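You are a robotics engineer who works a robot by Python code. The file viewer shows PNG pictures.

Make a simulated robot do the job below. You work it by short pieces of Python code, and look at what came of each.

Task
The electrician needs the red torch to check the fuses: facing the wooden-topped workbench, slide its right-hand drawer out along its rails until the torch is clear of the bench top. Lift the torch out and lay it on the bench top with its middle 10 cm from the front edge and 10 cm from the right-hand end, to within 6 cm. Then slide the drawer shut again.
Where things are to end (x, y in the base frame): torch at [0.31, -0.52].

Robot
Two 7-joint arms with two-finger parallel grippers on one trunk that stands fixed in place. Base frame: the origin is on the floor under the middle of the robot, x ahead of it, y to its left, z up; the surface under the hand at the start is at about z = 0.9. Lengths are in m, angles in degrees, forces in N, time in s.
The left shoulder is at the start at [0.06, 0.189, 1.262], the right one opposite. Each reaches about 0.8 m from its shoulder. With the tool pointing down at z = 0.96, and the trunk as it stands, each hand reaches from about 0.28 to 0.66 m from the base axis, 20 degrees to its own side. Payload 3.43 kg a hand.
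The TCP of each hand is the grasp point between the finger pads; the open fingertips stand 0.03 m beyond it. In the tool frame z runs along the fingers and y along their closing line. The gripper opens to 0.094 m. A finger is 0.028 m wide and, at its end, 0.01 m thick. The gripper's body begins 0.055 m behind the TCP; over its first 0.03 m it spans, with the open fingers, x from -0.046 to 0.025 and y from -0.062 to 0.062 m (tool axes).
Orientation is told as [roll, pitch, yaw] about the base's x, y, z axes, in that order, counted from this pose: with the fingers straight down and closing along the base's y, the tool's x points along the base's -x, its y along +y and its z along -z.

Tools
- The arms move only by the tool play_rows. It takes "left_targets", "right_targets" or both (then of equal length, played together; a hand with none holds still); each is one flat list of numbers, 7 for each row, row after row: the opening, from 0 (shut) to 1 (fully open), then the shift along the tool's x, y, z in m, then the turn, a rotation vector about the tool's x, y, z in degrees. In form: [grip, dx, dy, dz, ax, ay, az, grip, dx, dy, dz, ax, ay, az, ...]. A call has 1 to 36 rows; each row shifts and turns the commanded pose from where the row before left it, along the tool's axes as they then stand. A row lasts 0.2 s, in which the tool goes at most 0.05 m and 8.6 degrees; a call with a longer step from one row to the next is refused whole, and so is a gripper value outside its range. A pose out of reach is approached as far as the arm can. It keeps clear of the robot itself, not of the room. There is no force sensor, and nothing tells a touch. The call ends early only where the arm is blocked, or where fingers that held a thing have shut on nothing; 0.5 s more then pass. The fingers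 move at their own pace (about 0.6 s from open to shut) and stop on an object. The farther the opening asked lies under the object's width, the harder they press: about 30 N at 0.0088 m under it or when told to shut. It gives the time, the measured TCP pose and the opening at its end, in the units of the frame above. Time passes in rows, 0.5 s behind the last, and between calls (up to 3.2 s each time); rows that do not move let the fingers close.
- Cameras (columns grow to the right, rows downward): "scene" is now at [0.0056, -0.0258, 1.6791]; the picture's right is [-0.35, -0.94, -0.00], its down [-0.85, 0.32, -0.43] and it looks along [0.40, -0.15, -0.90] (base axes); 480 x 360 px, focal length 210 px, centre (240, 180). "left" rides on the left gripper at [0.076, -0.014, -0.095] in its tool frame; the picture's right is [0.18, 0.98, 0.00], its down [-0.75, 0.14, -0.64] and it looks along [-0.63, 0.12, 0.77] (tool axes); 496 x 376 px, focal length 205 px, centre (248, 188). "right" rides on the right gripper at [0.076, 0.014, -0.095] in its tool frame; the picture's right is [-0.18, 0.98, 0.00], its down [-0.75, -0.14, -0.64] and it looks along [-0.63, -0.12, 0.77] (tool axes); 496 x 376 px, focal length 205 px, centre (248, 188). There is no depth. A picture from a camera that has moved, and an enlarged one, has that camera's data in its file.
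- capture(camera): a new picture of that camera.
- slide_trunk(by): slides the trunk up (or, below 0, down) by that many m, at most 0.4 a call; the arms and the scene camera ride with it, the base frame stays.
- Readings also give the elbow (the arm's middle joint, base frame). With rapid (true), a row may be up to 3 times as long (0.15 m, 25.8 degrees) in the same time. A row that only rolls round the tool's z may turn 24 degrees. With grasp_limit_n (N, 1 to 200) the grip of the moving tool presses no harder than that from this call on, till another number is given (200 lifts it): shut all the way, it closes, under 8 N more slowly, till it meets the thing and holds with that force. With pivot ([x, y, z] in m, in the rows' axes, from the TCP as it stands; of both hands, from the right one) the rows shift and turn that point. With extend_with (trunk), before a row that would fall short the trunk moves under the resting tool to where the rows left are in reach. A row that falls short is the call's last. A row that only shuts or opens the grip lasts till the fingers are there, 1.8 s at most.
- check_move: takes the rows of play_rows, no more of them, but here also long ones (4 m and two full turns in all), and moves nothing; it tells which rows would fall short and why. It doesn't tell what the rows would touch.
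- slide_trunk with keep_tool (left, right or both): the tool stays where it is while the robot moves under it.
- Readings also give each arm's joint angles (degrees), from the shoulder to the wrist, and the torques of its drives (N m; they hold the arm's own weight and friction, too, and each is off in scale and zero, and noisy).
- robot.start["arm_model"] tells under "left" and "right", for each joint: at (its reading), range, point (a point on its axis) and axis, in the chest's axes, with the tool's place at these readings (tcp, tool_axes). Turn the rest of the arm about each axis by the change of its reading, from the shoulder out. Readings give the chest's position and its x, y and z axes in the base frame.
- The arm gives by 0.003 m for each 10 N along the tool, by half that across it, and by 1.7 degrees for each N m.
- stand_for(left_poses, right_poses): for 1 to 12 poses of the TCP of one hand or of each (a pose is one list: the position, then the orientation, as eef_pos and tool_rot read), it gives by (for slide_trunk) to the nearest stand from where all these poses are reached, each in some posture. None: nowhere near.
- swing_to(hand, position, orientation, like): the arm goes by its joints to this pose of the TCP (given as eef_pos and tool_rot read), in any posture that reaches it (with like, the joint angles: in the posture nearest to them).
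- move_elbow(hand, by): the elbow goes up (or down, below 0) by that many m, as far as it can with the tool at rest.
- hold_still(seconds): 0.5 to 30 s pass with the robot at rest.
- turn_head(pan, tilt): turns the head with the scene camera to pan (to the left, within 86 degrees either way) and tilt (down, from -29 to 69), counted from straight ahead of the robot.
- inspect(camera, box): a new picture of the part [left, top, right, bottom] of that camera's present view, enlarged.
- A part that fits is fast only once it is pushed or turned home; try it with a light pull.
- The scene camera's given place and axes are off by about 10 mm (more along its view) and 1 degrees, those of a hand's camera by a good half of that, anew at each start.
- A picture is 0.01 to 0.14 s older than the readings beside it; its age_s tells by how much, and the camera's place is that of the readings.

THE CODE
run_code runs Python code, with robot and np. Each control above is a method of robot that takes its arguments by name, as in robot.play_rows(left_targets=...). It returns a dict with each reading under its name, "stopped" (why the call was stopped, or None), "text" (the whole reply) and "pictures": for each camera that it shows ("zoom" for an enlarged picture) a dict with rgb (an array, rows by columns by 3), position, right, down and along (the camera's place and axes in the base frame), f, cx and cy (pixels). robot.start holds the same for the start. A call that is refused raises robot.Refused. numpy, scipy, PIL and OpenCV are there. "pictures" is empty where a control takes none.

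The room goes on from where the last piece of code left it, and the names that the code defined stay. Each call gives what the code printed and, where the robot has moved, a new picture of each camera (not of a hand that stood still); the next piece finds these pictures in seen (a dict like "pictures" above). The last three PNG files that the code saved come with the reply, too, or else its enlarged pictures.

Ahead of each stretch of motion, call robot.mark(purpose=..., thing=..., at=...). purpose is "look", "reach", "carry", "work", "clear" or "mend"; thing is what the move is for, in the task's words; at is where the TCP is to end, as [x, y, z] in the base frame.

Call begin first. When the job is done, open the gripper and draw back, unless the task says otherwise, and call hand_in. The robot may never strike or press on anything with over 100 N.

Request:
begin()

```text
The code runs in /workdir/runs/start0.
time_s: 0.0
left_eef_pos: [0.4138, -0.0165, 1.1239]
left_tool_rot: [0.1, 0.1, 0.0]
left_opening: 0.0942
left_joint angles: [-30.2, 24.9, 15.9, 96.0, 0.0, 43.1, 30.2]
left_joint torques: [2.09, -9.95, -9.62, -2.24, -0.05, 0.03, -0.07]
left_elbow: [0.2304, 0.0879, 1.5015]
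right_eef_pos: [0.3849, -0.4142, 1.1845]
right_tool_rot: [0.1, 0.2, 0.0]
right_opening: 0.0941
right_joint angles: [34.7, 13.0, 22.6, 91.3, 0.0, 53.1, -34.7]
right_joint torques: [0.41, -10.64, -9.96, -4.19, 0.06, -0.03, 0.03]
right_elbow: [0.1903, -0.278, 1.5236]
trunk travel left (down, up): [-0.834, 0.156]
chest position: [0.0009, -0.0027, 1.2617]
chest axes: [[1.0, 0.0, -0.0014], [0.0, 1.0, 0.0012], [0.0014, -0.0012, 1.0]]
head pan, tilt: [-20.6, 64.6]
at 0 s; pictures: scene, right, left
```

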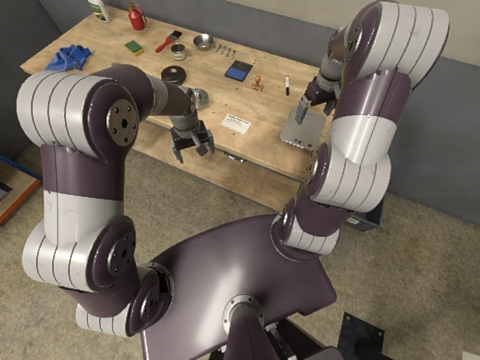

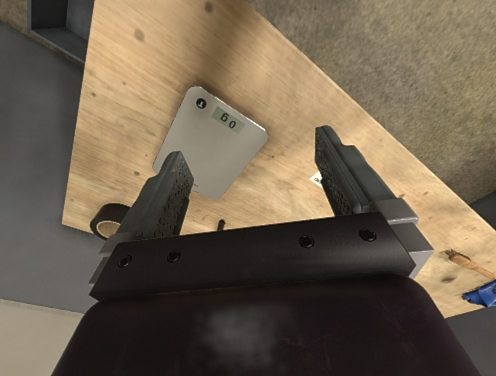

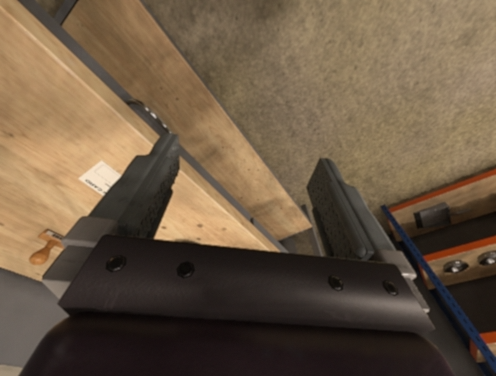

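```python
from PIL import Image
import cv2
print(robot.start.keys())
for k,p in robot.start['pictures'].items():
    print(k,{a:(np.round(b,4).tolist() if a!='rgb' else b.shape) for a,b in p.items()})
print(robot.start['arm_model'])
r=robot.capture(camera='scene')
Image.fromarray(r['pictures']['scene']['rgb']).resize((1440,1080),Image.LANCZOS).save('s0.png')
r=robot.inspect(camera='scene',box=[180,90,340,210])
Image.fromarray(r['pictures']['zoom']['rgb']).save('z1.png')
print(r['text'])
r=robot.inspect(camera='left',box=[20,0,300,260])
Image.fromarray(r['pictures']['zoom']['rgb']).save('z2.png')
```

```text
dict_keys(['stopped', 'text', 'time_s', 'left_eef_pos', 'left_tool_rot', 'left_opening', 'left_joint angles', 'left_joint torques', 'left_elbow', 'right_eef_pos', 'right_tool_rot', 'right_opening', 'right_joint angles', 'right_joint torques', 'right_elbow', 'trunk travel left (down, up)', 'chest position', 'chest axes', 'head pan, tilt', 'pictures', 'arm_model'])
scene {'position': [0.0056, -0.0258, 1.6791], 'right': [-0.3513, -0.9363, -0.0006], 'down': [-0.8464, 0.3178, -0.4272], 'along': [0.4002, -0.1495, -0.9041], 'f': 209.8, 'cx': 240.0, 'cy': 180.0, 'age_s': 0.119, 'rgb': (360, 480, 3)}
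right {'position': [0.3088, -0.4, 1.2788], 'right': [0.1835, 0.983, 0.0005], 'down': [0.7539, -0.1411, 0.6416], 'along': [0.6309, -0.1174, -0.767], 'f': 205.4, 'cx': 248.0, 'cy': 188.0, 'age_s': 0.115, 'rgb': (376, 496, 3)}
left {'position': [0.3383, -0.0309, 1.2176], 'right': [-0.1841, 0.9829, 0.0024], 'down': [0.7548, 0.1398, 0.6409], 'along': [0.6296, 0.1198, -0.7677], 'f': 205.4, 'cx': 248.0, 'cy': 188.0, 'age_s': 0.122, 'rgb': (376, 496, 3)}
{'left': {'at': [-30.16, 24.92, 15.91, 96.03, -0.01, 43.11, 30.16], 'range': [[-129.0, 129.0], [-18.0, 155.0], [-26.0, 95.0], [2.0, 147.0], [-164.0, 164.0], [-115.0, 55.0], [-172.0, 172.0]], 'point': [[0.0584, 0.1902, -0.0997], [0.0582, 0.1903, 0.0003], [0.1159, 0.1569, 0.1444], [0.2282, 0.0917, 0.242], [0.3013, 0.0492, 0.2028], [0.4102, -0.0142, 0.0688], [0.4103, -0.0143, -0.0012]], 'axis': [[-0.0014, 0.0012, 1.0], [0.5024, 0.8646, -0.0003], [0.5024, 0.8646, -0.0003], [0.5024, 0.8646, -0.0003], [-0.5922, 0.3444, 0.7285], [0.5025, 0.8646, -0.0002], [-0.0019, 0.0013, 1.0]], 'slides': [False, False, False, False, False, False, False], 'tcp': [0.4106, -0.0145, -0.1362], 'tool_axes': [[-1.0, 0.0001, -0.0019], [0.0001, 1.0, -0.0013], [0.0019, -0.0013, -1.0]]}, 'right': {'at': [34.73, 12.96, 22.63, 91.27, 0.0, 53.12, -34.73], 'range': [[-129.0, 129.0], [-18.0, 155.0], [-26.0, 95.0], [2.0, 147.0], [-164.0, 164.0], [-115.0, 55.0], [-172.0, 172.0]], 'point': [[0.0584, -0.1875, -0.0993], [0.0582, -0.1873, 0.0007], [0.0873, -0.2074, 0.1555], [0.1862, -0.276, 0.2646], [0.2603, -0.3273, 0.2406], [0.3814, -0.4113, 0.1306], [0.3815, -0.4114, 0.0606]], 'axis': [[0.0014, -0.0012, -1.0], [0.5697, 0.8218, -0.0002], [0.5697, 0.8218, -0.0002], [0.5697, 0.8218, -0.0002], [0.6584, -0.4565, -0.5984], [0.5697, 0.8218, -0.0002], [0.0017, -0.0014, -1.0]],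 'slides': [False, False, False, False, False, False, False], 'tcp': [0.3817, -0.4116, -0.0744], 'tool_axes': [[-1.0, -0.0001, -0.0017], [0.0, 1.0, -0.0014], [0.0017, -0.0014, -1.0]]}}
3.00 times; it has an f, cx and cy of its own
at 0 s; pictures: s0.png, z1.png, z2.png
```

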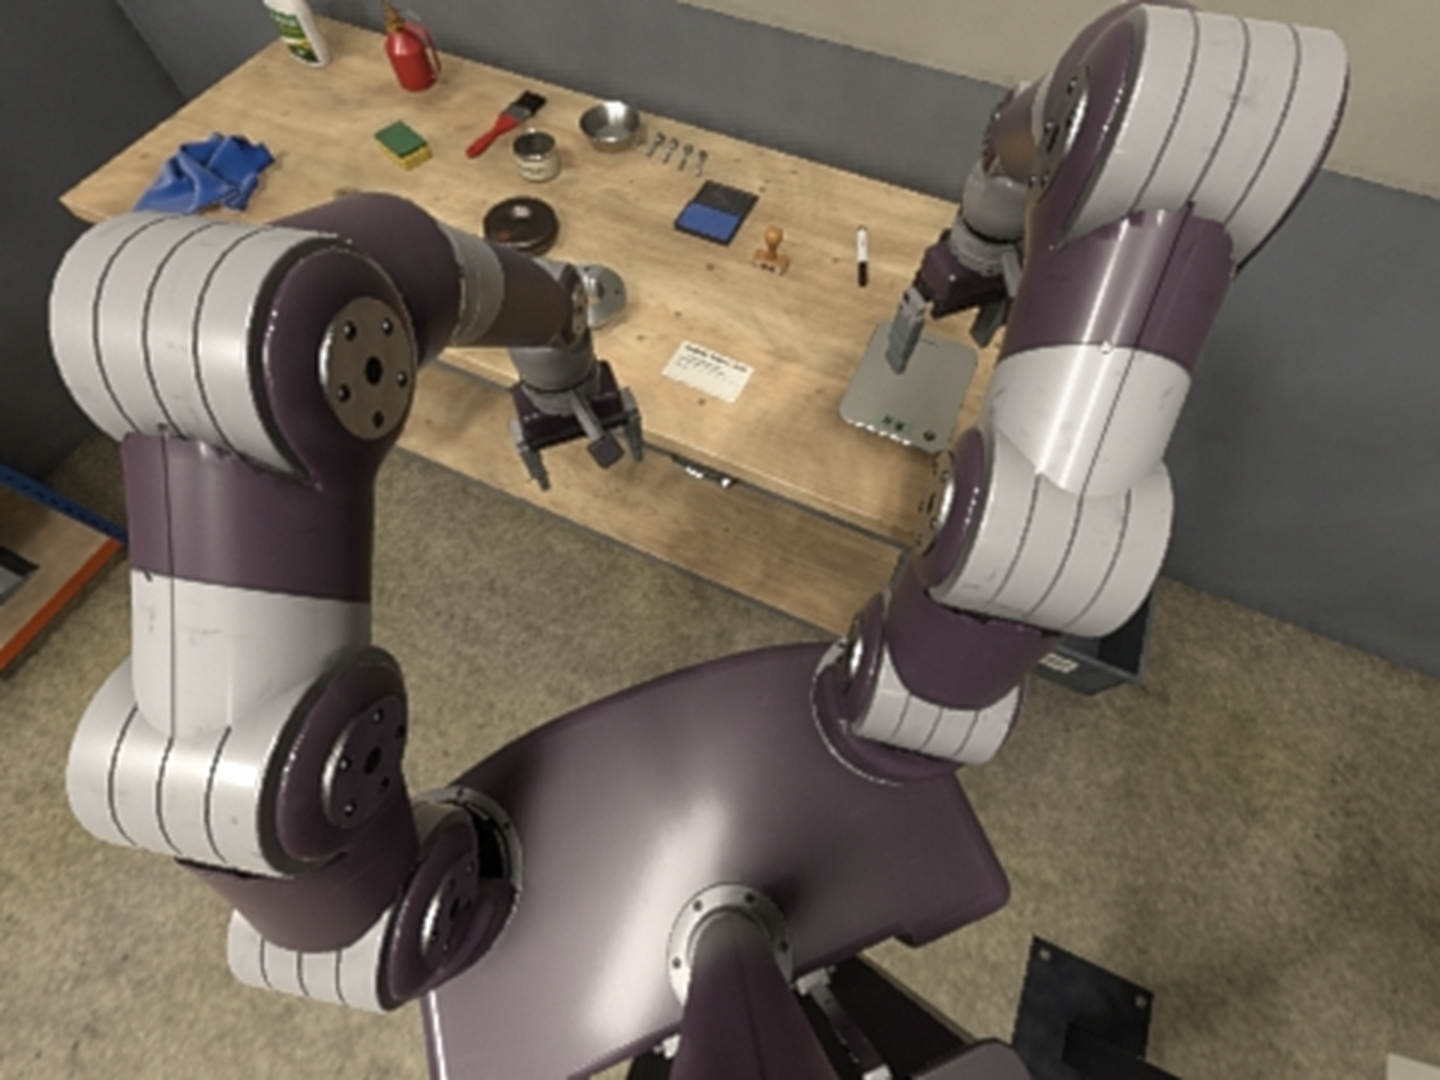

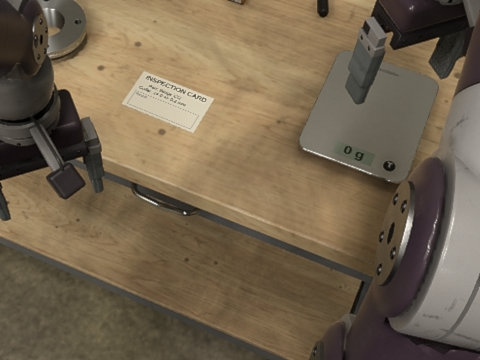

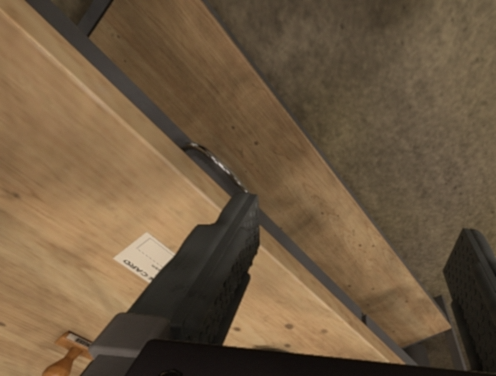

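```python
from scipy.spatial.transform import Rotation as Rot
def ray(p,u,v):
    d=np.array(p['along'])+np.array(p['right'])*(u-p['cx'])/p['f']+np.array(p['down'])*(v-p['cy'])/p['f']
    return np.array(p['position']),d/np.linalg.norm(d)
def onz(p,u,v,z):
    o,d=ray(p,u,v); return o+d*(z-o[2])/d[2]
def proj(p,X):
    d=np.array(X)-np.array(p['position']); a=d@np.array(p['along'])
    return np.array([p['cx']+p['f']*(d@np.array(p['right']))/a,p['cy']+p['f']*(d@np.array(p['down']))/a])
def tri(*rs):
    A=np.zeros((3,3));b=np.zeros(3)
    for o,d in rs:
        M=np.eye(3)-np.outer(d,d);A+=M;b+=M@o
    X=np.linalg.solve(A,b)
    return X,[np.linalg.norm(np.cross(X-o,d)) for o,d in rs]
def zoom(cam,box,name,s=2):
    p=robot.inspect(camera=cam,box=box)['pictures']['zoom']
    im=Image.fromarray(p['rgb']); im.resize((im.width*s,im.height*s),Image.LANCZOS).save(name)
    q=dict(p); q['f']=p['f']*s;q['cx']=p['cx']*s;q['cy']=p['cy']*s
    return q
S0=robot.start['pictures']['scene'];R0=robot.start['pictures']['right'];L0=robot.start['pictures']['left']
za=zoom('scene',[200,120,280,180],'za.png')
zb=zoom('left',[100,70,200,146],'zb.png')
Image.fromarray(R0['rgb']).resize((992,752),Image.LANCZOS).save('r0.png')
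for uv in [(62,200),(645,432),(900,535),(950,205),(300,15)]:
    print(uv,onz(S0,uv[0]/3,uv[1]/3,0.9))
for uv in [(245,0),(496,232),(94,0),(62,223)]:
    print(uv,onz(R0,*uv,0.9))
```

```text
(62, 200) [1.42399147 0.73589319 0.9       ]
(645, 432) [ 0.55639988 -0.11251549  0.9       ]
(900, 535) [ 0.27063088 -0.38884749  0.9       ]
(950, 205) [ 0.8369324  -0.78632294  0.9       ]
(300, 15) [1.91382049 0.27340701 0.9       ]
(245, 0) [ 0.29150962 -0.40073014  0.9       ]
(496, 232) [0.9194736  0.22590678 0.9       ]
(94, 0) [ 0.2537915  -0.60280908  0.9       ]
(62, 223) [ 0.65022843 -0.99376253  0.9       ]
at 0 s; pictures: za.png, zb.png, r0.png
```

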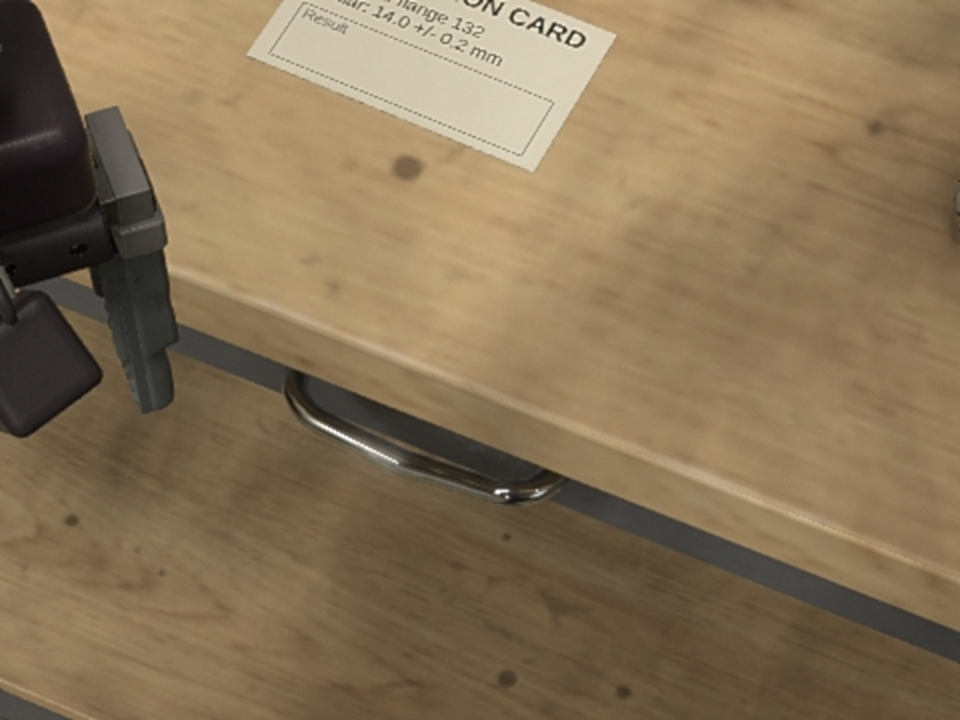

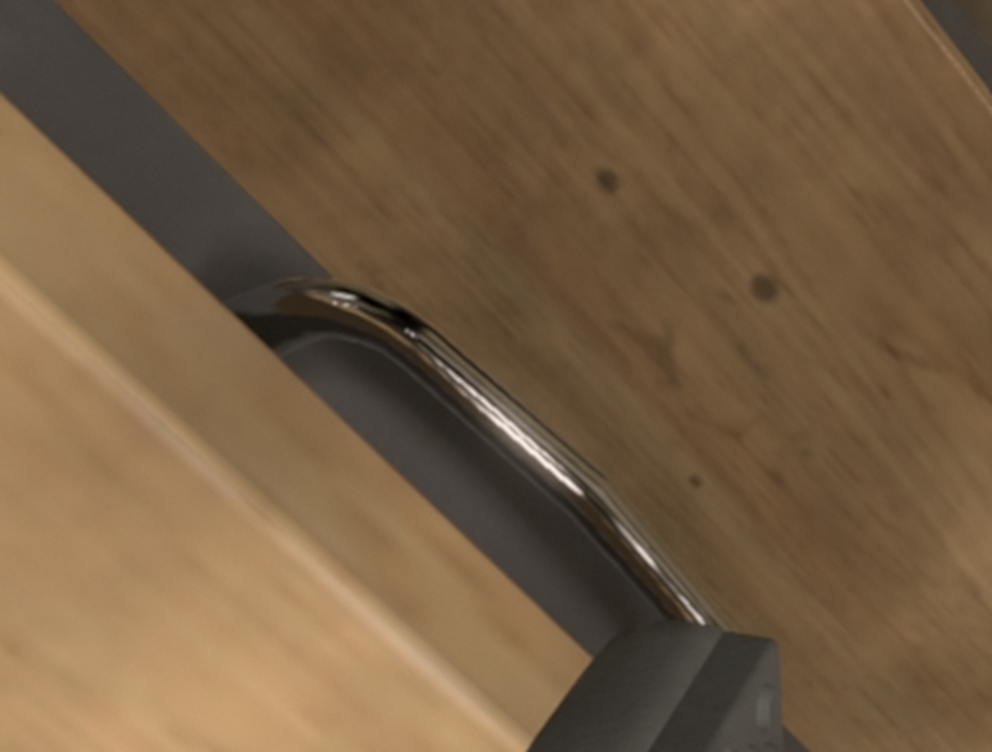

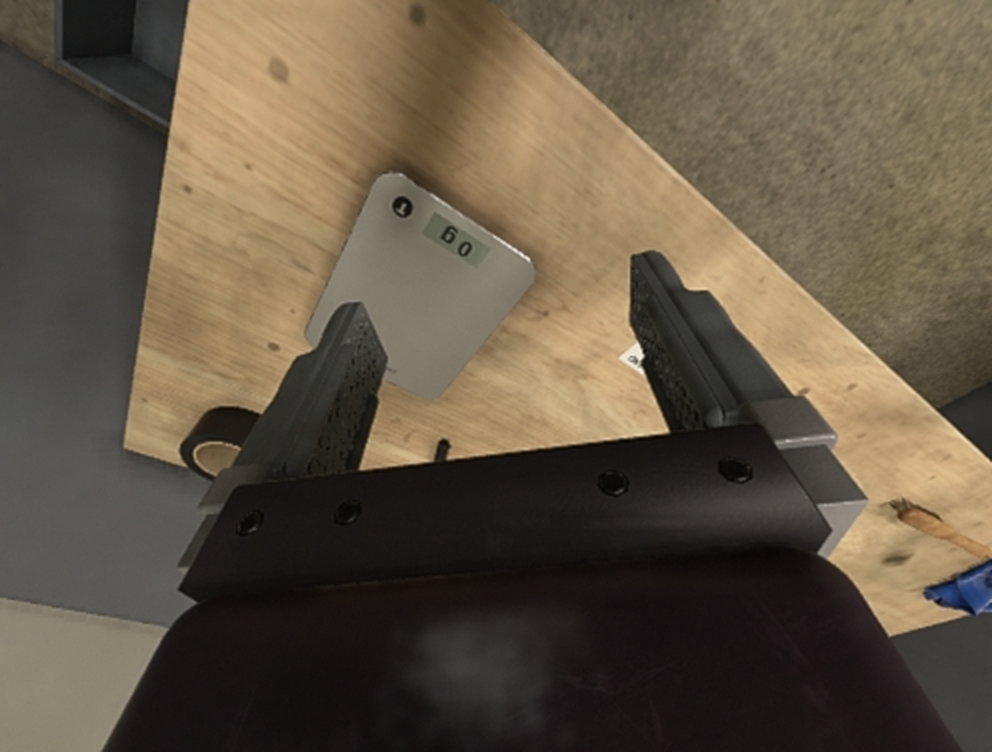

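```python
T=np.array([1,1,0])/2**.5; N=np.array([1,-1,0])/2**.5; Z=np.array([0,0,1.])
def B(X): X=np.array(X); return np.round([X@T,X@N,X[2]],4)
def W(t,n,z): return t*T+n*N+z*Z
for a,b in [((402,463),(590,492)),((505,497),(385,318)),((507,678),(764,288)),((623,692),(607,181)),((506,537),(695,481))]:
    X,e=tri(ray(za,*a),ray(zb,*b));print(X,B(X),e)
for a in [(180,270),(960,578)]: print('edge s',B(onz(za,*a,.9)))
for a in [(0,265),(520,730)]: print('edge l',B(onz(zb,*a,.9)))
zc=zoom('left',[60,140,160,216],'zc.png')
zd=zoom('right',[140,70,340,222],'zd.png')
ze=zoom('scene',[210,90,330,180],'ze.png')
```

```text
[ 0.55288808 -0.19555823  0.74409442] [0.2527 0.5292 0.7441] [np.float64(0.006542151613645644), np.float64(0.006542151613645521)]
[ 0.51190793 -0.22782597  0.76310846] [0.2009 0.5231 0.7631] [np.float64(0.007537026244857516), np.float64(0.007537026244857379)]
[ 0.70509835 -0.30941424  0.1598677 ] [0.2798 0.7174 0.1599] [np.float64(0.005541133474397731), np.float64(0.005541133474397673)]
[ 0.66207449 -0.37559811  0.17636847] [0.2026 0.7337 0.1764] [np.float64(0.006824369612485572), np.float64(0.006824369612485703)]
[ 0.80583868 -0.34604608  0.16689532] [0.3251 0.8145 0.1669] [np.float64(0.007142668171739413), np.float64(0.007142668171739597)]
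edge s [0.3176 0.4802 0.9   ]
edge s [0.0076 0.4772 0.9   ]
edge l [0.1697 0.4908 0.9   ]
edge l [0.2632 0.489  0.9   ]
at 0 s; pictures: zc.png, zd.png, ze.png
```

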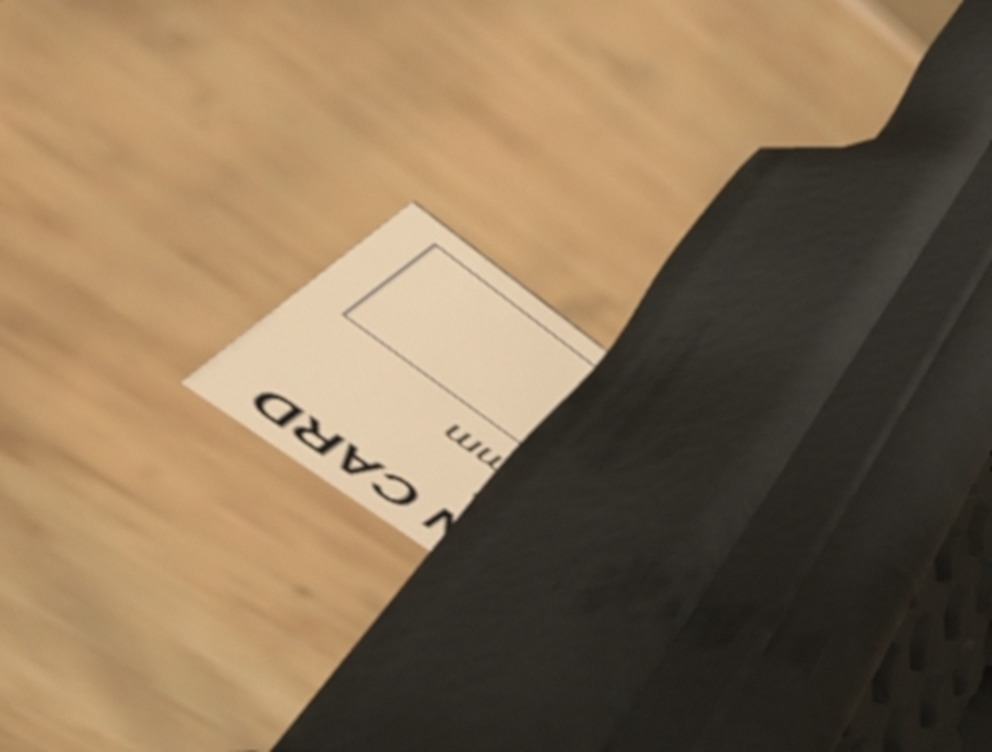

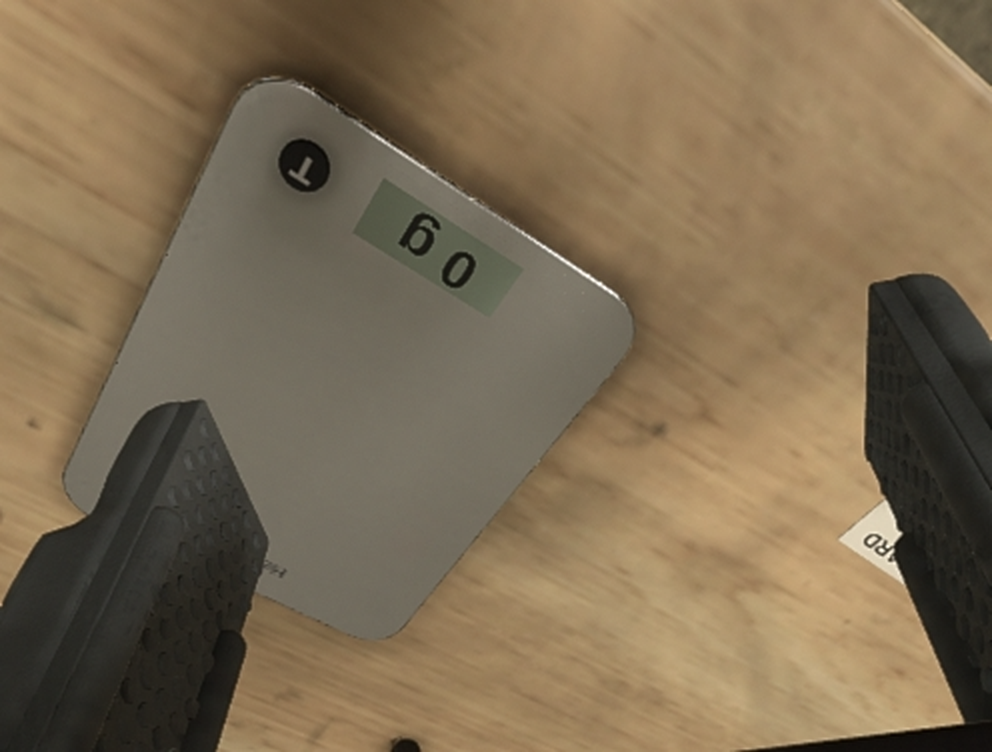

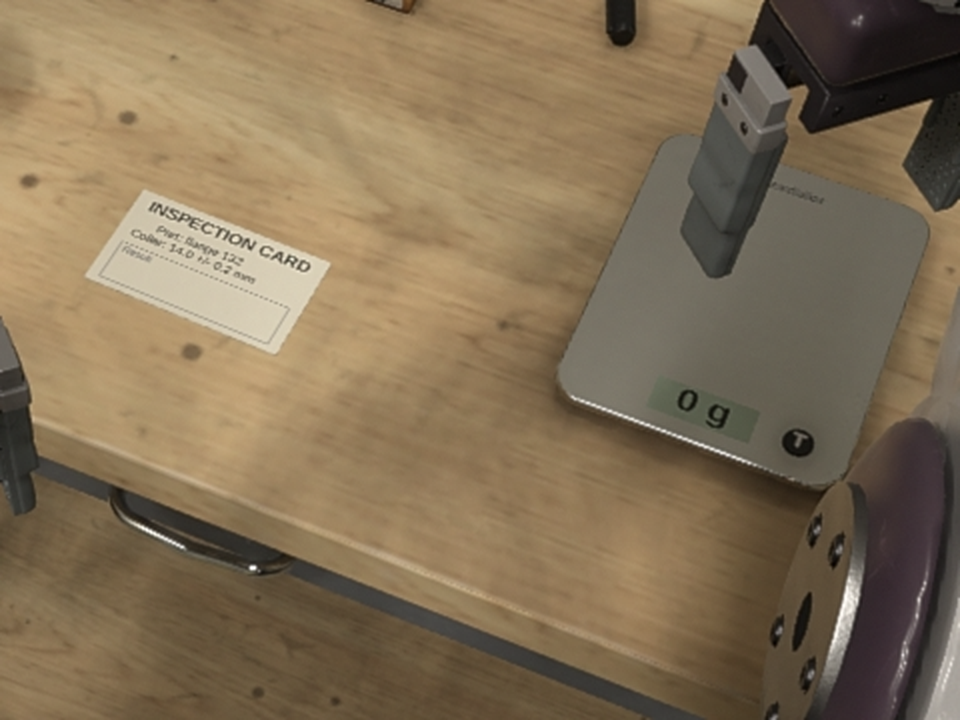

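```python
print('card corner')
for nm,p,uv in [('s',ze,(330,263)),('l',zc,(183,382)),('r',zd,(838,539))]:
    print(nm,B(onz(p,*uv,.9)))
X,e=tri(ray(zc,183,382),ray(zd,838,539));print(B(X),e)
X,e=tri(ray(zc,183,382),ray(zd,838,539),ray(ze,330,263));print(B(X),e)
print('c2',B(onz(ze,277,353,.9)),B(onz(zc,413,202,.9)))
print('knot',B(onz(ze,503,325,.9)),B(onz(zd,657,430,.9)))
X,e=tri(ray(zd,303,166),ray(ze,797,442));print('T',B(X),e)
for uv in [(250,70),(640,305),(390,650),(50,490)]: print('scale',B(onz(zd,*uv,.92)))
for c in (S0,L0,R0): print(B(c['position']))
# lower edge of top
for z in (.87,.86,.85): print(z,B(onz(za,560,473,z)),B(onz(zb,280,360,z)))
# lower edge of drawer front
for z in (.8,.78,.76,.74,.72,.7,.68): print(z,B(onz(za,700,557,z)),B(onz(zb,200,147,z)),B(onz(za,402,463,z)),B(onz(zb,590,492,z)))
zf=zoom('left',[0,0,160,120],'zf.png')
zg=zoom('left',[170,140,330,260],'zg.png')
zh=zoom('scene',[110,90,230,180],'zh.png')
```

```text
card corner
s [0.2134 0.6502 0.9   ]
l [0.2311 0.6673 0.9   ]
r [0.2163 0.6599 0.9   ]
[0.2275 0.6671 0.8938] [np.float64(0.006194541495339869), np.float64(0.00619454149533983)]
[0.2235 0.6639 0.8929] [np.float64(0.010825224770547317), np.float64(0.001694695871735284), np.float64(0.009140732532234856)]
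c2 [0.2153 0.5775 0.9   ] [0.2331 0.5915 0.9   ]
knot [0.1045 0.6497 0.9   ] [0.1091 0.6616 0.9   ]
T [-0.07    0.6511  0.8889] [np.float64(0.004126057091488281), np.float64(0.004126057091488345)]
scale [-0.0933  0.6222  0.92  ]
scale [0.0607 0.6144 0.92  ]
scale [0.0706 0.8234 0.92  ]
scale [-0.0953  0.8228  0.92  ]
[-0.0143  0.0222  1.6791]
[0.2174 0.2611 1.2176]
[-0.0645  0.5012  1.2788]
0.87 [0.1593 0.4751 0.87  ] [0.2001 0.4882 0.87  ]
0.86 [0.1615 0.4807 0.86  ] [0.1996 0.4948 0.86  ]
0.85 [0.1636 0.4863 0.85  ] [0.1991 0.5013 0.85  ]
0.8 [0.108  0.5018 0.8   ] [0.164  0.5121 0.8   ] [0.2346 0.4921 0.8   ] [0.2499 0.5041 0.8   ]
0.78 [0.1108 0.5127 0.78  ] [0.1615 0.5242 0.78  ] [0.2403 0.5028 0.78  ] [0.2514 0.5158 0.78  ]
0.76 [0.1135 0.5236 0.76  ] [0.1589 0.5362 0.76  ] [0.246  0.5135 0.76  ] [0.253  0.5274 0.76  ]
0.74 [0.1163 0.5345 0.74  ] [0.1564 0.5482 0.74  ] [0.2516 0.5242 0.74  ] [0.2545 0.539  0.74  ]
0.72 [0.1191 0.5454 0.72  ] [0.1538 0.5602 0.72  ] [0.2573 0.5348 0.72  ] [0.2561 0.5507 0.72  ]
0.7 [0.1219 0.5563 0.7   ] [0.1513 0.5723 0.7   ] [0.2629 0.5455 0.7   ] [0.2576 0.5623 0.7   ]
0.68 [0.1247 0.5672 0.68  ] [0.1487 0.5843 0.68  ] [0.2686 0.5562 0.68  ] [0.2592 0.574  0.68  ]
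at 0 s; pictures: zf.png, zg.png, zh.png
```

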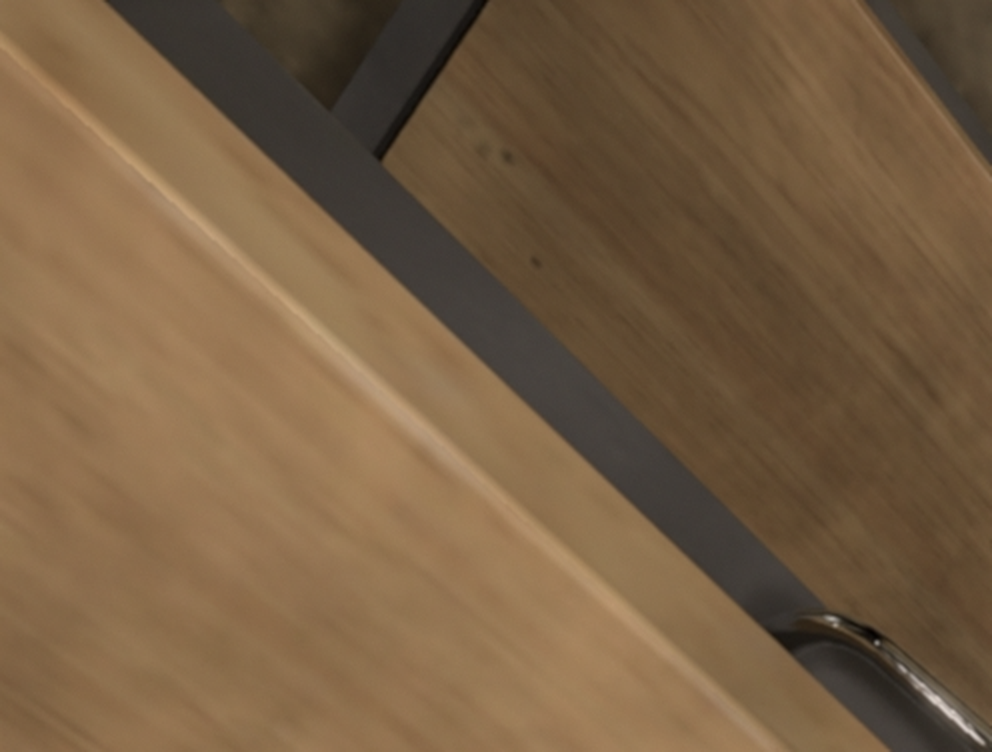

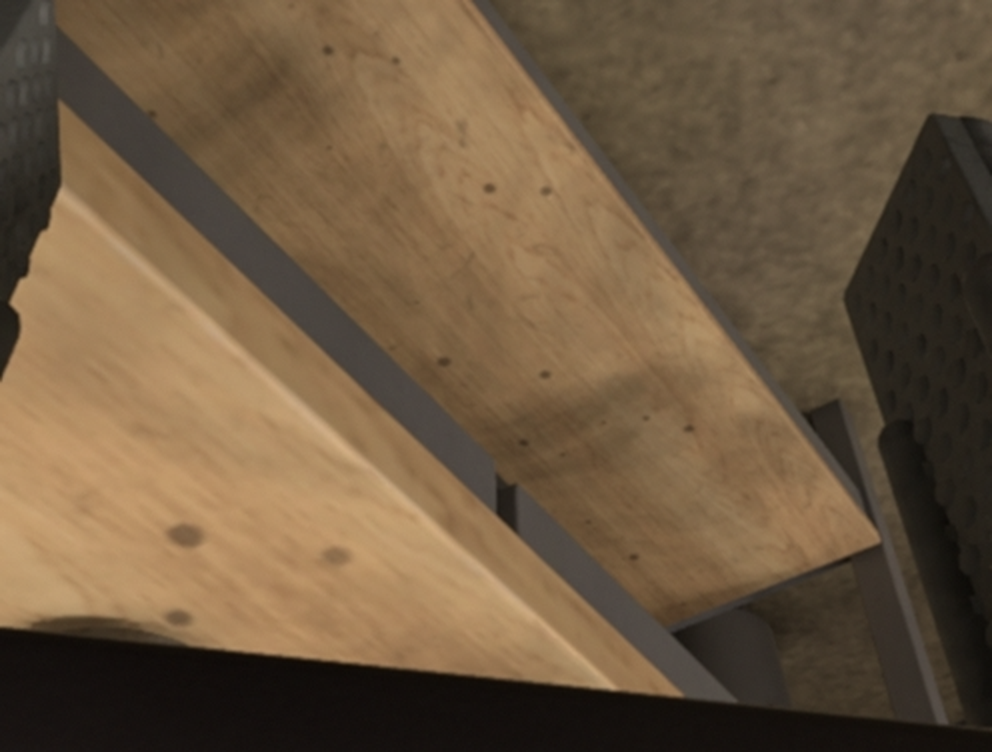

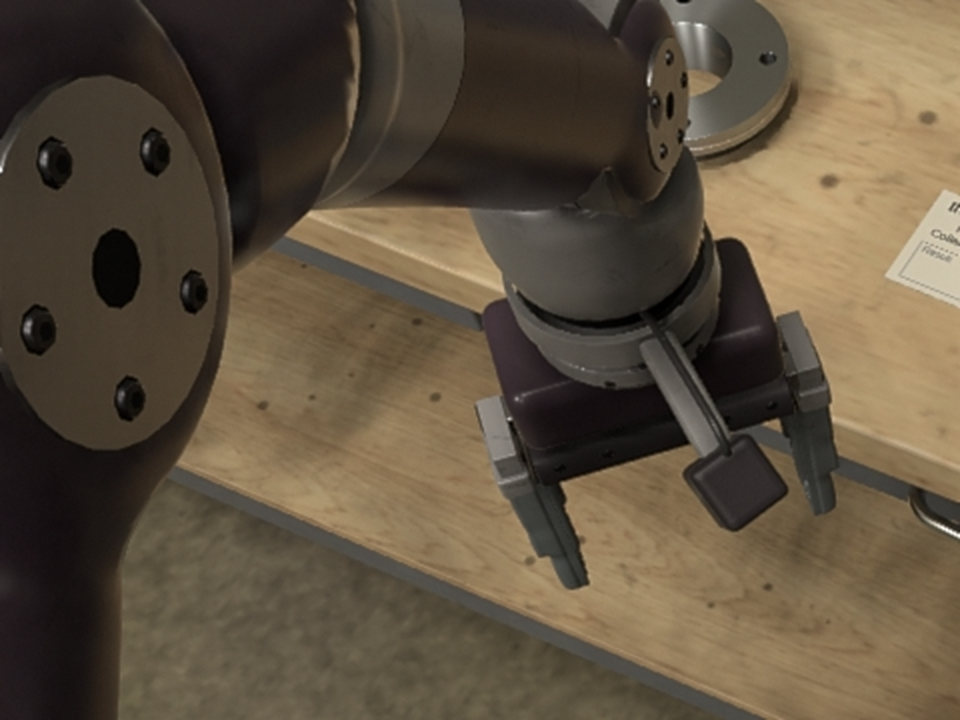

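```python
from scipy.spatial.transform import Slerp
RR0=np.diag([-1.,1,-1])
def rpy2R(r): return Rot.from_euler('xyz',r,degrees=True).as_matrix()@RR0
def R2rpy(R): return Rot.from_matrix(R@RR0.T).as_euler('xyz',degrees=True)
def rows_from(p0,R0_,poses):
    out=[];p=np.array(p0);R=R0_
    for g,q,Q in poses:
        d=R.T@(q-p); a=Rot.from_matrix(R.T@Q).as_rotvec(degrees=True)
        out+= [float(g),*map(float,d),*map(float,a)]; p=q;R=Q
    return out
def Rh(theta,sx=-1):
    th=np.radians(theta); z=np.cos(th)*N-np.sin(th)*Z; x=sx*T
    return np.column_stack([x,np.cross(z,x),z])
st=robot.start
cmd={h:(np.array(st[h+'_eef_pos']),rpy2R(st[h+'_tool_rot'])) for h in('left','right')}
def fk(h,q,chest=None):
    m=st['arm_model'][h]; M=np.eye(4);pts=[]
    for i in range(7):
        pt=np.array(m['point'][i]);ax=np.array(m['axis'][i]);ax/=np.linalg.norm(ax)
        pts.append((M@np.r_[pt,1])[:3])
        R=Rot.from_rotvec(ax*np.radians(q[i]-m['at'][i])).as_matrix()
        A=np.eye(4);A[:3,:3]=R;A[:3,3]=pt-R@pt;M=M@A
    pts.append((M@np.r_[m['tcp'],1])[:3])
    c=np.array(st['chest position'] if chest is None else chest)
    return np.array(pts)+c, M[:3,:3]@np.array(m['tool_axes']).T
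for sx in(-1,1):
  for th in (10,20):
    poses=[(.6,W(.25,.36,.86),Rh(th+10,sx)),(.5,W(.25,.42,.81),Rh(th,sx)),(.5,W(.25,.5,.79),Rh(th,sx))]+[(0,W(.25,n,.79),Rh(th,sx)) for n in np.arange(.45,.09,-.05)]
    r=robot.check_move(left_targets=rows_from(*cmd['left'],poses))
    print(sx,th,r['text'])
print(r.keys())
```

```text
-1 10 left hand would fall short: row 1, 2, 3, 4, 5, 6, 7, 8, 9, 10, 11 (row 1: joint 3, 6 at its end (1 is at the shoulder); short by 0.016 m and 5.0 degrees; another posture of the arm reaches the last pose; with extend_with the robot looks for a place from which the rows are in reach)
-1 20 left hand would fall short: row 6, 7, 8, 9, 10, 11 (row 6: the arm would meet the robot's body; short by 0.04 m and 0.0 degrees; another posture of the arm reaches the last pose; with extend_with the robot looks for a place from which the rows are in reach)
1 10 left hand would fall short: row 1, 2, 3, 4, 5, 6, 7, 8, 9, 10, 11 (row 1: joint 3, 5 at its end (1 is at the shoulder); short by 0.061 m and 33.0 degrees; another posture of the arm reaches the last pose; with extend_with the robot looks for a place from which the rows are in reach)
1 20 left hand would fall short: row 1, 2, 3, 4, 5, 6, 7, 8, 9, 10, 11 (row 1: joint 3, 5 at its end (1 is at the shoulder); short by 0.061 m and 33.0 degrees; another posture of the arm reaches the last pose; with extend_with the robot looks for a place from which the rows are in reach)
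dict_keys(['stopped', 'text', 'left hand would fall short', 'pictures'])
at 0 s; pictures: scene
```

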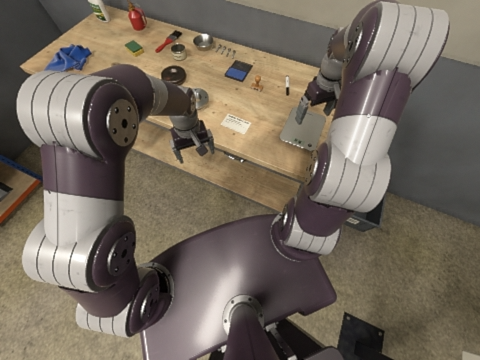

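```python
def Rhy(theta,yaw=0,sx=-1):
    return Rot.from_euler('z',yaw,degrees=True).as_matrix()@Rh(theta,sx)
def pose6(p,R): return [*map(float,p),*map(float,R2rpy(R))]
for sx in (-1,1):
 for th in (0,15,30):
  for nmin in (.3,.2,.15):
    ps=[pose6(W(.25,n,.79),Rh(th,sx)) for n in np.linspace(.5,nmin,4)]
    r=robot.stand_for(left_poses=ps)
    print('L',sx,th,nmin,r['text'])
for th in (20,30):
  for yaw in (0,15,30):
    poses=[(.6,W(.25,.40,.9),Rhy(th+20,yaw)),(.5,W(.25,.44,.81),Rhy(th,yaw)),(.5,W(.25,.5,.79),Rhy(th,yaw))]+[(0,W(.25,n,.79),Rhy(th,yaw)) for n in np.arange(.45,.09,-.05)]
    r=robot.check_move(left_targets=rows_from(*cmd['left'],poses))
    print(th,yaw,r['text'])
```

```text
L -1 0 0.3 by: -0.2
L -1 0 0.2 by: -0.2
L -1 0 0.15 by: -0.2
L -1 15 0.3 by: -0.2
L -1 15 0.2 by: -0.2
L -1 15 0.15 by: -0.1
L -1 30 0.3 by: -0.2
L -1 30 0.2 by: -0.1
L -1 30 0.15 by: -0.1
L 1 0 0.3 by: -0.2
L 1 0 0.2 by: -0.2
L 1 0 0.15 by: -0.2
L 1 15 0.3 by: -0.2
L 1 15 0.2 by: -0.1
L 1 15 0.15 by: -0.1
L 1 30 0.3 by: -0.2
L 1 30 0.2 by: -0.1
L 1 30 0.15 by: -0.1
20 0 left hand would fall short: row 3, 6, 7, 8, 9, 10, 11 (row 3: the arm would meet the robot's body; short by 0.005 m and 0.0 degrees; another posture of the arm reaches the last pose; with extend_with the robot looks for a place from which the rows are in reach)
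20 15 left hand would fall short: row 1, 2, 3, 4, 5, 6, 7, 8, 9, 10, 11 (row 1: joint 3, 5 at its end (1 is at the shoulder); short by 0.054 m and 18.0 degrees; another posture of the arm reaches the last pose; with extend_with the robot looks for a place from which the rows are in reach)
20 30 left hand would fall short: row 3, 4, 8, 9, 10, 11 (row 3: the arm would meet the robot's body; short by 0.043 m and 0.0 degrees; another posture of the arm reaches the last pose; with extend_with the robot looks for a place from which the rows are in reach)
30 0 left hand would fall short: row 7, 8, 9, 10, 11 (row 7: the arm would meet the robot's body; short by 0.019 m and 0.0 degrees; another posture of the arm reaches the last pose; with extend_with the robot looks for a place from which the rows are in reach)
30 15 every row is in reach
30 30 left hand would fall short: row 3, 9, 10, 11 (row 3: the arm would meet the robot's body; short by 0.005 m and 0.0 degrees; another posture of the arm reaches the last pose; with extend_with the robot looks for a place from which the rows are in reach)
at 0 s; pictures: scene
```

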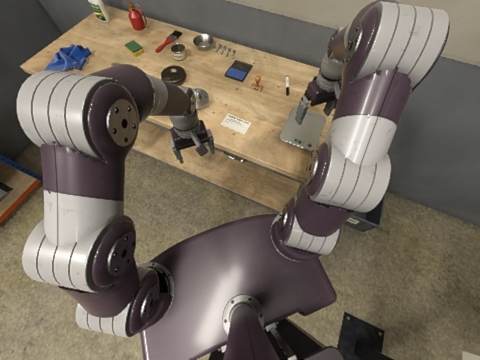

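```python
from scipy.optimize import least_squares
def ik(h,p,R,q0,dz=0,w=0.002):
    m=st['arm_model'][h]; lo,hi=np.array(m['range']).T
    c=np.array(st['chest position'])+[0,0,dz]
    def f(q):
        P,Q=fk(h,q,c)
        return np.r_[(P[-1]-p)*100,Rot.from_matrix(Q.T@R).as_rotvec()*30,w*(q-q0)]
    s=least_squares(f,np.clip(q0,lo+.01,hi-.01),bounds=(lo,hi))
    P,Q=fk(h,s.x,c)
    return s.x,np.linalg.norm(P[-1]-p),np.degrees(Rot.from_matrix(Q.T@R).magnitude()),P
np.set_printoptions(suppress=True,linewidth=180,precision=4)
for dz in (0,-.1,-.15,-.2):
  for th,yaw in ((15,0),(20,0)):
    print('dz',dz,th,yaw)
    q=np.array([-35,80,30,80,0,-80,90.])
    for n in (.5,.4,.3,.2,.15):
        q,e,a,P=ik('left',W(.25,n,.79),Rhy(th,yaw),q,dz)
        print(n,q.round(0),round(e,4),round(a,1),P[3].round(2),P[5].round(2))
```

```text
dz 0 15 0
0.5 [-34. 118.   2.  36. -13. -52.  96.] 0.0 0.0 [0.27 0.04 1.08] [ 0.39 -0.04  0.84]
0.4 [-31. 103.  19.  59. -14. -76.  90.] 0.0 0.0 [0.29 0.05 1.11] [0.32 0.03 0.84]
0.3 [-24.  99.  29.  70. -21. -92.  83.] 0.0 0.0 [0.3  0.08 1.11] [0.25 0.1  0.84]
0.2 [  -6.  101.   37.   74.  -38. -100.   70.] 0.0 0.0 [0.29 0.16 1.09] [0.18 0.18 0.84]
0.15 [ 16. 103.  40.  74. -58. -94.  58.] 0.0 0.0 [0.27 0.25 1.08] [0.14 0.21 0.84]
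dz 0 20 0
0.5 [-34. 113.   5.  41. -14. -49.  95.] 0.0 0.0 [0.28 0.03 1.1 ] [ 0.39 -0.04  0.86]
0.4 [-31.  99.  20.  63. -14. -71.  90.] 0.0 0.0 [0.3  0.04 1.13] [0.32 0.03 0.86]
0.3 [-24.  95.  31.  73. -20. -88.  83.] 0.0 0.0 [0.3  0.08 1.13] [0.25 0.1  0.86]
0.2 [ -7.  97.  39.  77. -35. -97.  70.] 0.0 0.0 [0.3  0.16 1.11] [0.18 0.17 0.86]
0.15 [ 13.  99.  42.  78. -53. -92.  58.] 0.0 0.0 [0.28 0.24 1.09] [0.15 0.21 0.86]
dz -0.1 15 0
0.5 [-34.  87.  17.  63. -12. -62.  93.] 0.0 0.0 [0.31 0.02 1.1 ] [ 0.39 -0.04  0.84]
0.4 [-31.  78.  29.  79. -14. -81.  88.] 0.0 0.0 [0.32 0.04 1.12] [0.32 0.03 0.84]
0.3 [-24.  76.  39.  89. -21. -97.  81.] 0.0 0.0 [0.32 0.07 1.1 ] [0.25 0.1  0.84]
0.2 [  -6.   77.   49.   93.  -39. -106.   66.] 0.0 0.0 [0.32 0.16 1.08] [0.18 0.18 0.84]
0.15 [ 16.  79.  53.  92. -58. -98.  52.] 0.0 0.0 [0.3  0.26 1.06] [0.14 0.21 0.84]
dz -0.1 20 0
0.5 [-34.  84.  17.  65. -12. -57.  93.] 0.0 0.0 [0.31 0.01 1.11] [ 0.39 -0.04  0.86]
0.4 [-31.  75.  28.  82. -14. -75.  89.] 0.0 0.0 [0.32 0.03 1.13] [0.32 0.03 0.86]
0.3 [-24.  72.  39.  92. -20. -92.  82.] 0.0 0.0 [0.32 0.07 1.12] [0.25 0.1  0.86]
0.2 [  -7.   74.   49.   97.  -36. -102.   67.] 0.0 0.0 [0.32 0.15 1.09] [0.18 0.17 0.86]
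0.15 [ 13.  76.  53.  97. -53. -96.  53.] 0.0 0.0 [0.31 0.24 1.08] [0.15 0.21 0.86]
dz -0.15 15 0
0.5 [-34.  76.  19.  72. -12. -63.  93.] 0.0 0.0 [0.31 0.01 1.1 ] [ 0.39 -0.04  0.84]
0.4 [-31.  68.  31.  88. -14. -81.  88.] 0.0 0.0 [0.32 0.04 1.12] [0.32 0.03 0.84]
0.3 [-24.  65.  41.  99. -21. -98.  81.] 0.0 0.0 [0.32 0.07 1.1 ] [0.25 0.1  0.84]
0.2 [  -6.   66.   52.  102.  -40. -107.   65.] 0.0 0.0 [0.33 0.16 1.07] [0.18 0.18 0.84]
0.15 [ 16.  67.  57. 102. -59. -99.  50.] 0.0 0.0 [0.31 0.26 1.06] [0.14 0.21 0.84]
dz -0.15 20 0
0.5 [-34.  74.  19.  74. -12. -57.  93.] 0.0 0.0 [0.31 0.01 1.12] [ 0.39 -0.04  0.86]
0.4 [-31.  65.  30.  91. -14. -75.  89.] 0.0 0.0 [0.32 0.03 1.13] [0.32 0.03 0.86]
0.3 [-24.  61.  40. 102. -20. -92.  82.] 0.0 0.0 [0.32 0.07 1.12] [0.25 0.1  0.86]
0.2 [  -7.   63.   51.  106.  -36. -103.   66.] 0.0 0.0 [0.33 0.15 1.09] [0.18 0.17 0.86]
0.15 [ 13.  64.  56. 106. -53. -97.  52.] 0.0 0.0 [0.31 0.25 1.07] [0.15 0.21 0.86]
dz -0.2 15 0
0.5 [-34.  67.  20.  80. -12. -62.  93.] 0.0 0.0 [0.31 0.02 1.1 ] [ 0.39 -0.04  0.84]
0.4 [-31.  58.  31.  97. -14. -80.  89.] 0.0 0.0 [0.31 0.04 1.12] [0.32 0.03 0.84]
0.3 [-24.  54.  42. 108. -21. -97.  82.] 0.0 0.0 [0.32 0.07 1.1 ] [0.25 0.1  0.84]
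0.2 [  -6.   55.   54.  112.  -40. -107.   65.] 0.0 0.0 [0.33 0.16 1.07] [0.18 0.18 0.84]
0.15 [  16.   56.   59.  112.  -59. -100.   50.] 0.0 0.0 [0.31 0.26 1.05] [0.14 0.21 0.84]
dz -0.2 20 0
0.5 [-34.  64.  20.  82. -12. -56.  93.] 0.0 0.0 [0.31 0.02 1.11] [ 0.39 -0.04  0.86]
0.4 [-31.  55.  30.  99. -14. -74.  89.] 0.0 0.0 [0.31 0.04 1.13] [0.32 0.03 0.86]
0.3 [-24.  51.  40. 111. -20. -91.  82.] 0.0 0.0 [0.32 0.07 1.12] [0.25 0.1  0.86]
0.2 [  -7.   51.   52.  116.  -36. -102.   66.] 0.0 0.0 [0.33 0.15 1.09] [0.18 0.17 0.86]
0.15 [ 13.  52.  58. 116. -53. -97.  52.] 0.0 0.0 [0.31 0.24 1.07] [0.15 0.21 0.86]
at 0 s; pictures: none, as the robot has not moved
```

```python
for uv in [(470,780),(560,715),(660,675),(760,647),(830,642),(965,775),(1008,890),(915,945)]:
    X=onz(S0,uv[0]/3,uv[1]/3,1.14);print(uv,X,B(X))
def Rdown(yaw=0,pitch=0): return rpy2R([0,pitch,yaw])
for y in (-.19,-.1,0):
  for z in (1.05,1.0,.95,.9,.85,.8,.7):
    R=Rdown(0,60)
    xs=np.arange(.26,-.03,-.02)
    poses=[(0,np.array([.36,-.25,min(z+.05,1.0)]),Rdown(0,25))]+[(0,np.array([x,y,z]),R) for x in xs]
    r=robot.check_move(right_targets=rows_from(*cmd['right'],poses))
    print(y,z,r['text'][:190])
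print(xs)
```

```text
(470, 780) [0.1153 0.1478 1.14  ] [ 0.186 -0.023  1.14 ]
(560, 715) [0.1396 0.0674 1.14  ] [0.1464 0.051  1.14  ]
(660, 675) [ 0.1421 -0.0215  1.14  ] [0.0853 0.1157 1.14  ]
(760, 647) [ 0.1347 -0.1113  1.14  ] [0.0166 0.174  1.14  ]
(830, 642) [ 0.1173 -0.1707  1.14  ] [-0.0378  0.2036  1.14  ]
(965, 775) [-0.021  -0.2261  1.14  ] [-0.1748  0.145   1.14  ]
(1008, 890) [-0.1036 -0.2152  1.14  ] [-0.2254  0.0789  1.14  ]
(915, 945) [-0.1102 -0.1333  1.14  ] [-0.1722  0.0163  1.14  ]
-0.19 1.05 right hand would fall short: row 2, 3, 4, 5, 6, 8, 9, 10, 11, 12, 13, 14, 15, 16 (row 2: joint 6 at its end (1 is at the shoulder); short by 0.082 m and 23.0 degrees; the last pose is in rea
-0.19 1.0 right hand would fall short: row 2, 3, 4, 5, 9, 10, 11, 12, 13, 14, 15, 16 (row 2: joint 6 at its end (1 is at the shoulder); short by 0.068 m and 20.0 degrees; the last pose is in reach wit
-0.19 0.95 right hand would fall short: row 2, 3, 4, 9, 10, 11, 12, 13, 14, 15, 16 (row 2: joint 6 at its end (1 is at the shoulder); short by 0.058 m and 16.0 degrees; the last pose is in reach with t
-0.19 0.9 right hand would fall short: row 2, 3, 4 (row 2: joint 6 at its end (1 is at the shoulder); short by 0.044 m and 13.0 degrees; another posture of the arm reaches the last pose; with extend_w
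-0.19 0.85 right hand would fall short: row 2, 3, 4 (row 2: joint 6 at its end (1 is at the shoulder); short by 0.039 m and 11.0 degrees; another posture of the arm reaches the last pose; with extend_w
-0.19 0.8 right hand would fall short: row 2, 3, 4 (row 2: joint 6 at its end (1 is at the shoulder); short by 0.041 m and 12.0 degrees; another posture of the arm reaches the last pose; with extend_w
-0.19 0.7 right hand would fall short: row 2, 3, 4, 5, 6, 7 (row 2: joint 6 at its end (1 is at the shoulder); short by 0.065 m and 18.0 degrees; another posture of the arm reaches the last pose; with
-0.1 1.05 right hand would fall short: row 2, 3, 4, 5, 6, 7, 8, 9, 10, 11, 12, 13, 14, 15, 16 (row 2: joint 6 at its end (1 is at the shoulder); short by 0.119 m and 22.0 degrees; the last pose is in 
-0.1 1.0 right hand would fall short: row 2, 3, 4, 5, 6, 8, 9, 10, 11, 12, 13, 14, 15, 16 (row 2: joint 6 at its end (1 is at the shoulder); short by 0.104 m and 20.0 degrees; the last pose is in rea
-0.1 0.95 right hand would fall short: row 2, 3, 4, 5, 6, 7, 8, 9, 10, 11, 12, 13, 14, 15, 16 (row 2: joint 6 at its end (1 is at the shoulder); short by 0.088 m and 16.0 degrees; the last pose is in 
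-0.1 0.9 right hand would fall short: row 2, 3, 4, 5, 6, 7, 8, 9, 10, 11, 12, 13, 14, 15, 16 (row 2: joint 6 at its end (1 is at the shoulder); short by 0.067 m and 13.0 degrees; another posture of t
-0.1 0.85 right hand would fall short: row 2, 3, 4, 5, 6, 7, 8, 9, 10, 11, 12, 13, 14, 15, 16 (row 2: joint 6 at its end (1 is at the shoulder); short by 0.061 m and 12.0 degrees; another posture of t
-0.1 0.8 right hand would fall short: row 2, 3, 4, 5, 6, 7, 8, 9, 10, 11, 12, 13, 14, 15, 16 (row 2: joint 6 at its end (1 is at the shoulder); short by 0.067 m and 13.0 degrees; another posture of t
-0.1 0.7 right hand would fall short: row 2, 3, 4, 5, 6, 7, 8, 15, 16 (row 2: joint 6 at its end (1 is at the shoulder); short by 0.093 m and 18.0 degrees; the last pose is in reach with the trunk mo
0 1.05 right hand would fall short: row 2, 3, 4, 5, 6, 7, 8, 9, 10, 11, 12, 13, 14, 15, 16 (row 2: joint 6 at its end (1 is at the shoulder); short by 0.173 m and 22.0 degrees; the last pose is in 
0 1.0 right hand would fall short: row 2, 3, 4, 5, 6, 7, 8, 9, 10, 11, 12, 13, 14, 15, 16 (row 2: joint 6 at its end (1 is at the shoulder); short by 0.154 m and 20.0 degrees; the last pose is in 
0 0.95 right hand would fall short: row 2, 3, 4, 5, 6, 7, 8, 9, 10, 11, 12, 13, 14, 15, 16 (row 2: joint 6 at its end (1 is at the shoulder); short by 0.138 m and 18.0 degrees; the last pose is in 
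0 0.9 right hand would fall short: row 2, 3, 4, 5, 6, 7, 8, 9, 10, 11, 12, 13, 14, 15, 16 (row 2: the arm would meet the other arm; short by 0.126 m and 17.0 degrees; the last pose is in reach wit
0 0.85 right hand would fall short: row 2, 3, 4, 5, 6, 7, 8, 9, 10, 11, 12, 13, 14, 15, 16 (row 2: the arm would meet the other arm; short by 0.125 m and 16.0 degrees; the last pose is in reach wit
0 0.8 right hand would fall short: row 2, 3, 4, 5, 6, 7, 8, 9, 10, 11, 12, 13, 14, 15, 16 (row 2: the arm would meet the other arm; short by 0.126 m and 16.0 degrees; the last pose is in reach wit
0 0.7 right hand would fall short: row 2, 3, 4, 5, 6, 7, 8, 9, 10, 11, 12, 13, 14, 15, 16 (row 2: joint 6 at its end (1 is at the shoulder); short by 0.144 m and 19.0 degrees; the last pose is in 
[ 0.26  0.24  0.22  0.2   0.18  0.16  0.14  0.12  0.1   0.08  0.06  0.04  0.02  0.   -0.02]
at 0 s; pictures: scene
```

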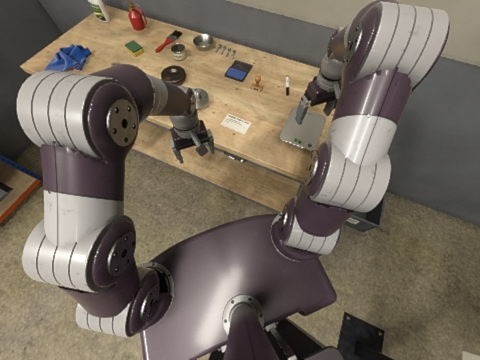

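```python
robot.mark(purpose='reach',thing='handle of the right-hand drawer',at=W(.25,.5,.79).tolist())
last=robot.slide_trunk(by=-0.12)
print(last['text'])
def sync(h):
    cmd[h]=(np.array(last[h+'_eef_pos']),rpy2R(last[h+'_tool_rot']))
sync('left');sync('right')
from scipy.interpolate import CubicSpline
def line(p0,Ra,p1,Rb,g0,g1,step=.04,ang=7.5):
    n=int(max(1,np.ceil(np.linalg.norm(p1-p0)/step),np.ceil(np.degrees(Rot.from_matrix(Ra.T@Rb).magnitude())/ang)))
    sl=Slerp([0,1],Rot.from_matrix([Ra,Rb]))
    return [(g0+(g1-g0)*s,p0+(p1-p0)*s,sl(s).as_matrix()) for s in np.arange(1,n+1)/n]
for th in (15,20):
    poses=line(*cmd['left'],W(.25,.42,.79+.08*np.tan(np.radians(th))),Rh(th),1,.55)
    k=len(poses)
    poses+=[(.5,W(.25,.5,.79),Rh(th))]+[(0,W(.25,n,.79),Rh(th)) for n in np.arange(.45,.12,-.03)]
    print(k,robot.check_move(left_targets=rows_from(*cmd['left'],poses))['text'])
```

```text
time_s: 2.0
left_eef_pos: [0.4136, -0.0172, 1.0038]
left_tool_rot: [0.1, 0.1, 0.0]
left_opening: 0.0942
left_joint angles: [-30.2, 25.1, 15.7, 96.1, 0.0, 43.2, 30.2]
left_joint torques: [1.84, -9.69, -9.82, -2.42, 0.0, 0.09, -0.03]
left_elbow: [0.2323, 0.0906, 1.3836]
right_eef_pos: [0.385, -0.4146, 1.0651]
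right_tool_rot: [0.1, 0.2, 0.0]
right_opening: 0.0941
right_joint angles: [34.8, 12.9, 23.0, 90.8, 0.0, 53.4, -34.8]
right_joint torques: [0.15, -10.35, -9.79, -4.33, 0.01, -0.1, 0.06]
right_elbow: [0.189, -0.2767, 1.4016]
trunk travel left (down, up): [-0.714, 0.276]
chest position: [0.0015, -0.0015, 1.1423]
chest axes: [[1.0, 0.0, -0.0012], [0.0, 1.0, 0.0011], [0.0012, -0.0011, 1.0]]
head pan, tilt: [-20.6, 64.6]
12 left hand would fall short: row 16, 17, 18, 19, 20, 21, 22, 23, 24, 25 (row 16: joint 3, 5, 6 at its end (1 is at the shoulder); short by 0.02 m and 0.0 degrees; another posture of the arm reaches the last pose; with extend_with the robot looks for a place from which the rows are in reach)
11 left hand would fall short: row 16, 17, 18, 19, 20, 21, 22, 23, 24 (row 16: joint 3, 5, 6 at its end (1 is at the shoulder); short by 0.027 m and 0.0 degrees; another posture of the arm reaches the last pose; with extend_with the robot looks for a place from which the rows are in reach)
at 2 s; pictures: scene, right, left
```

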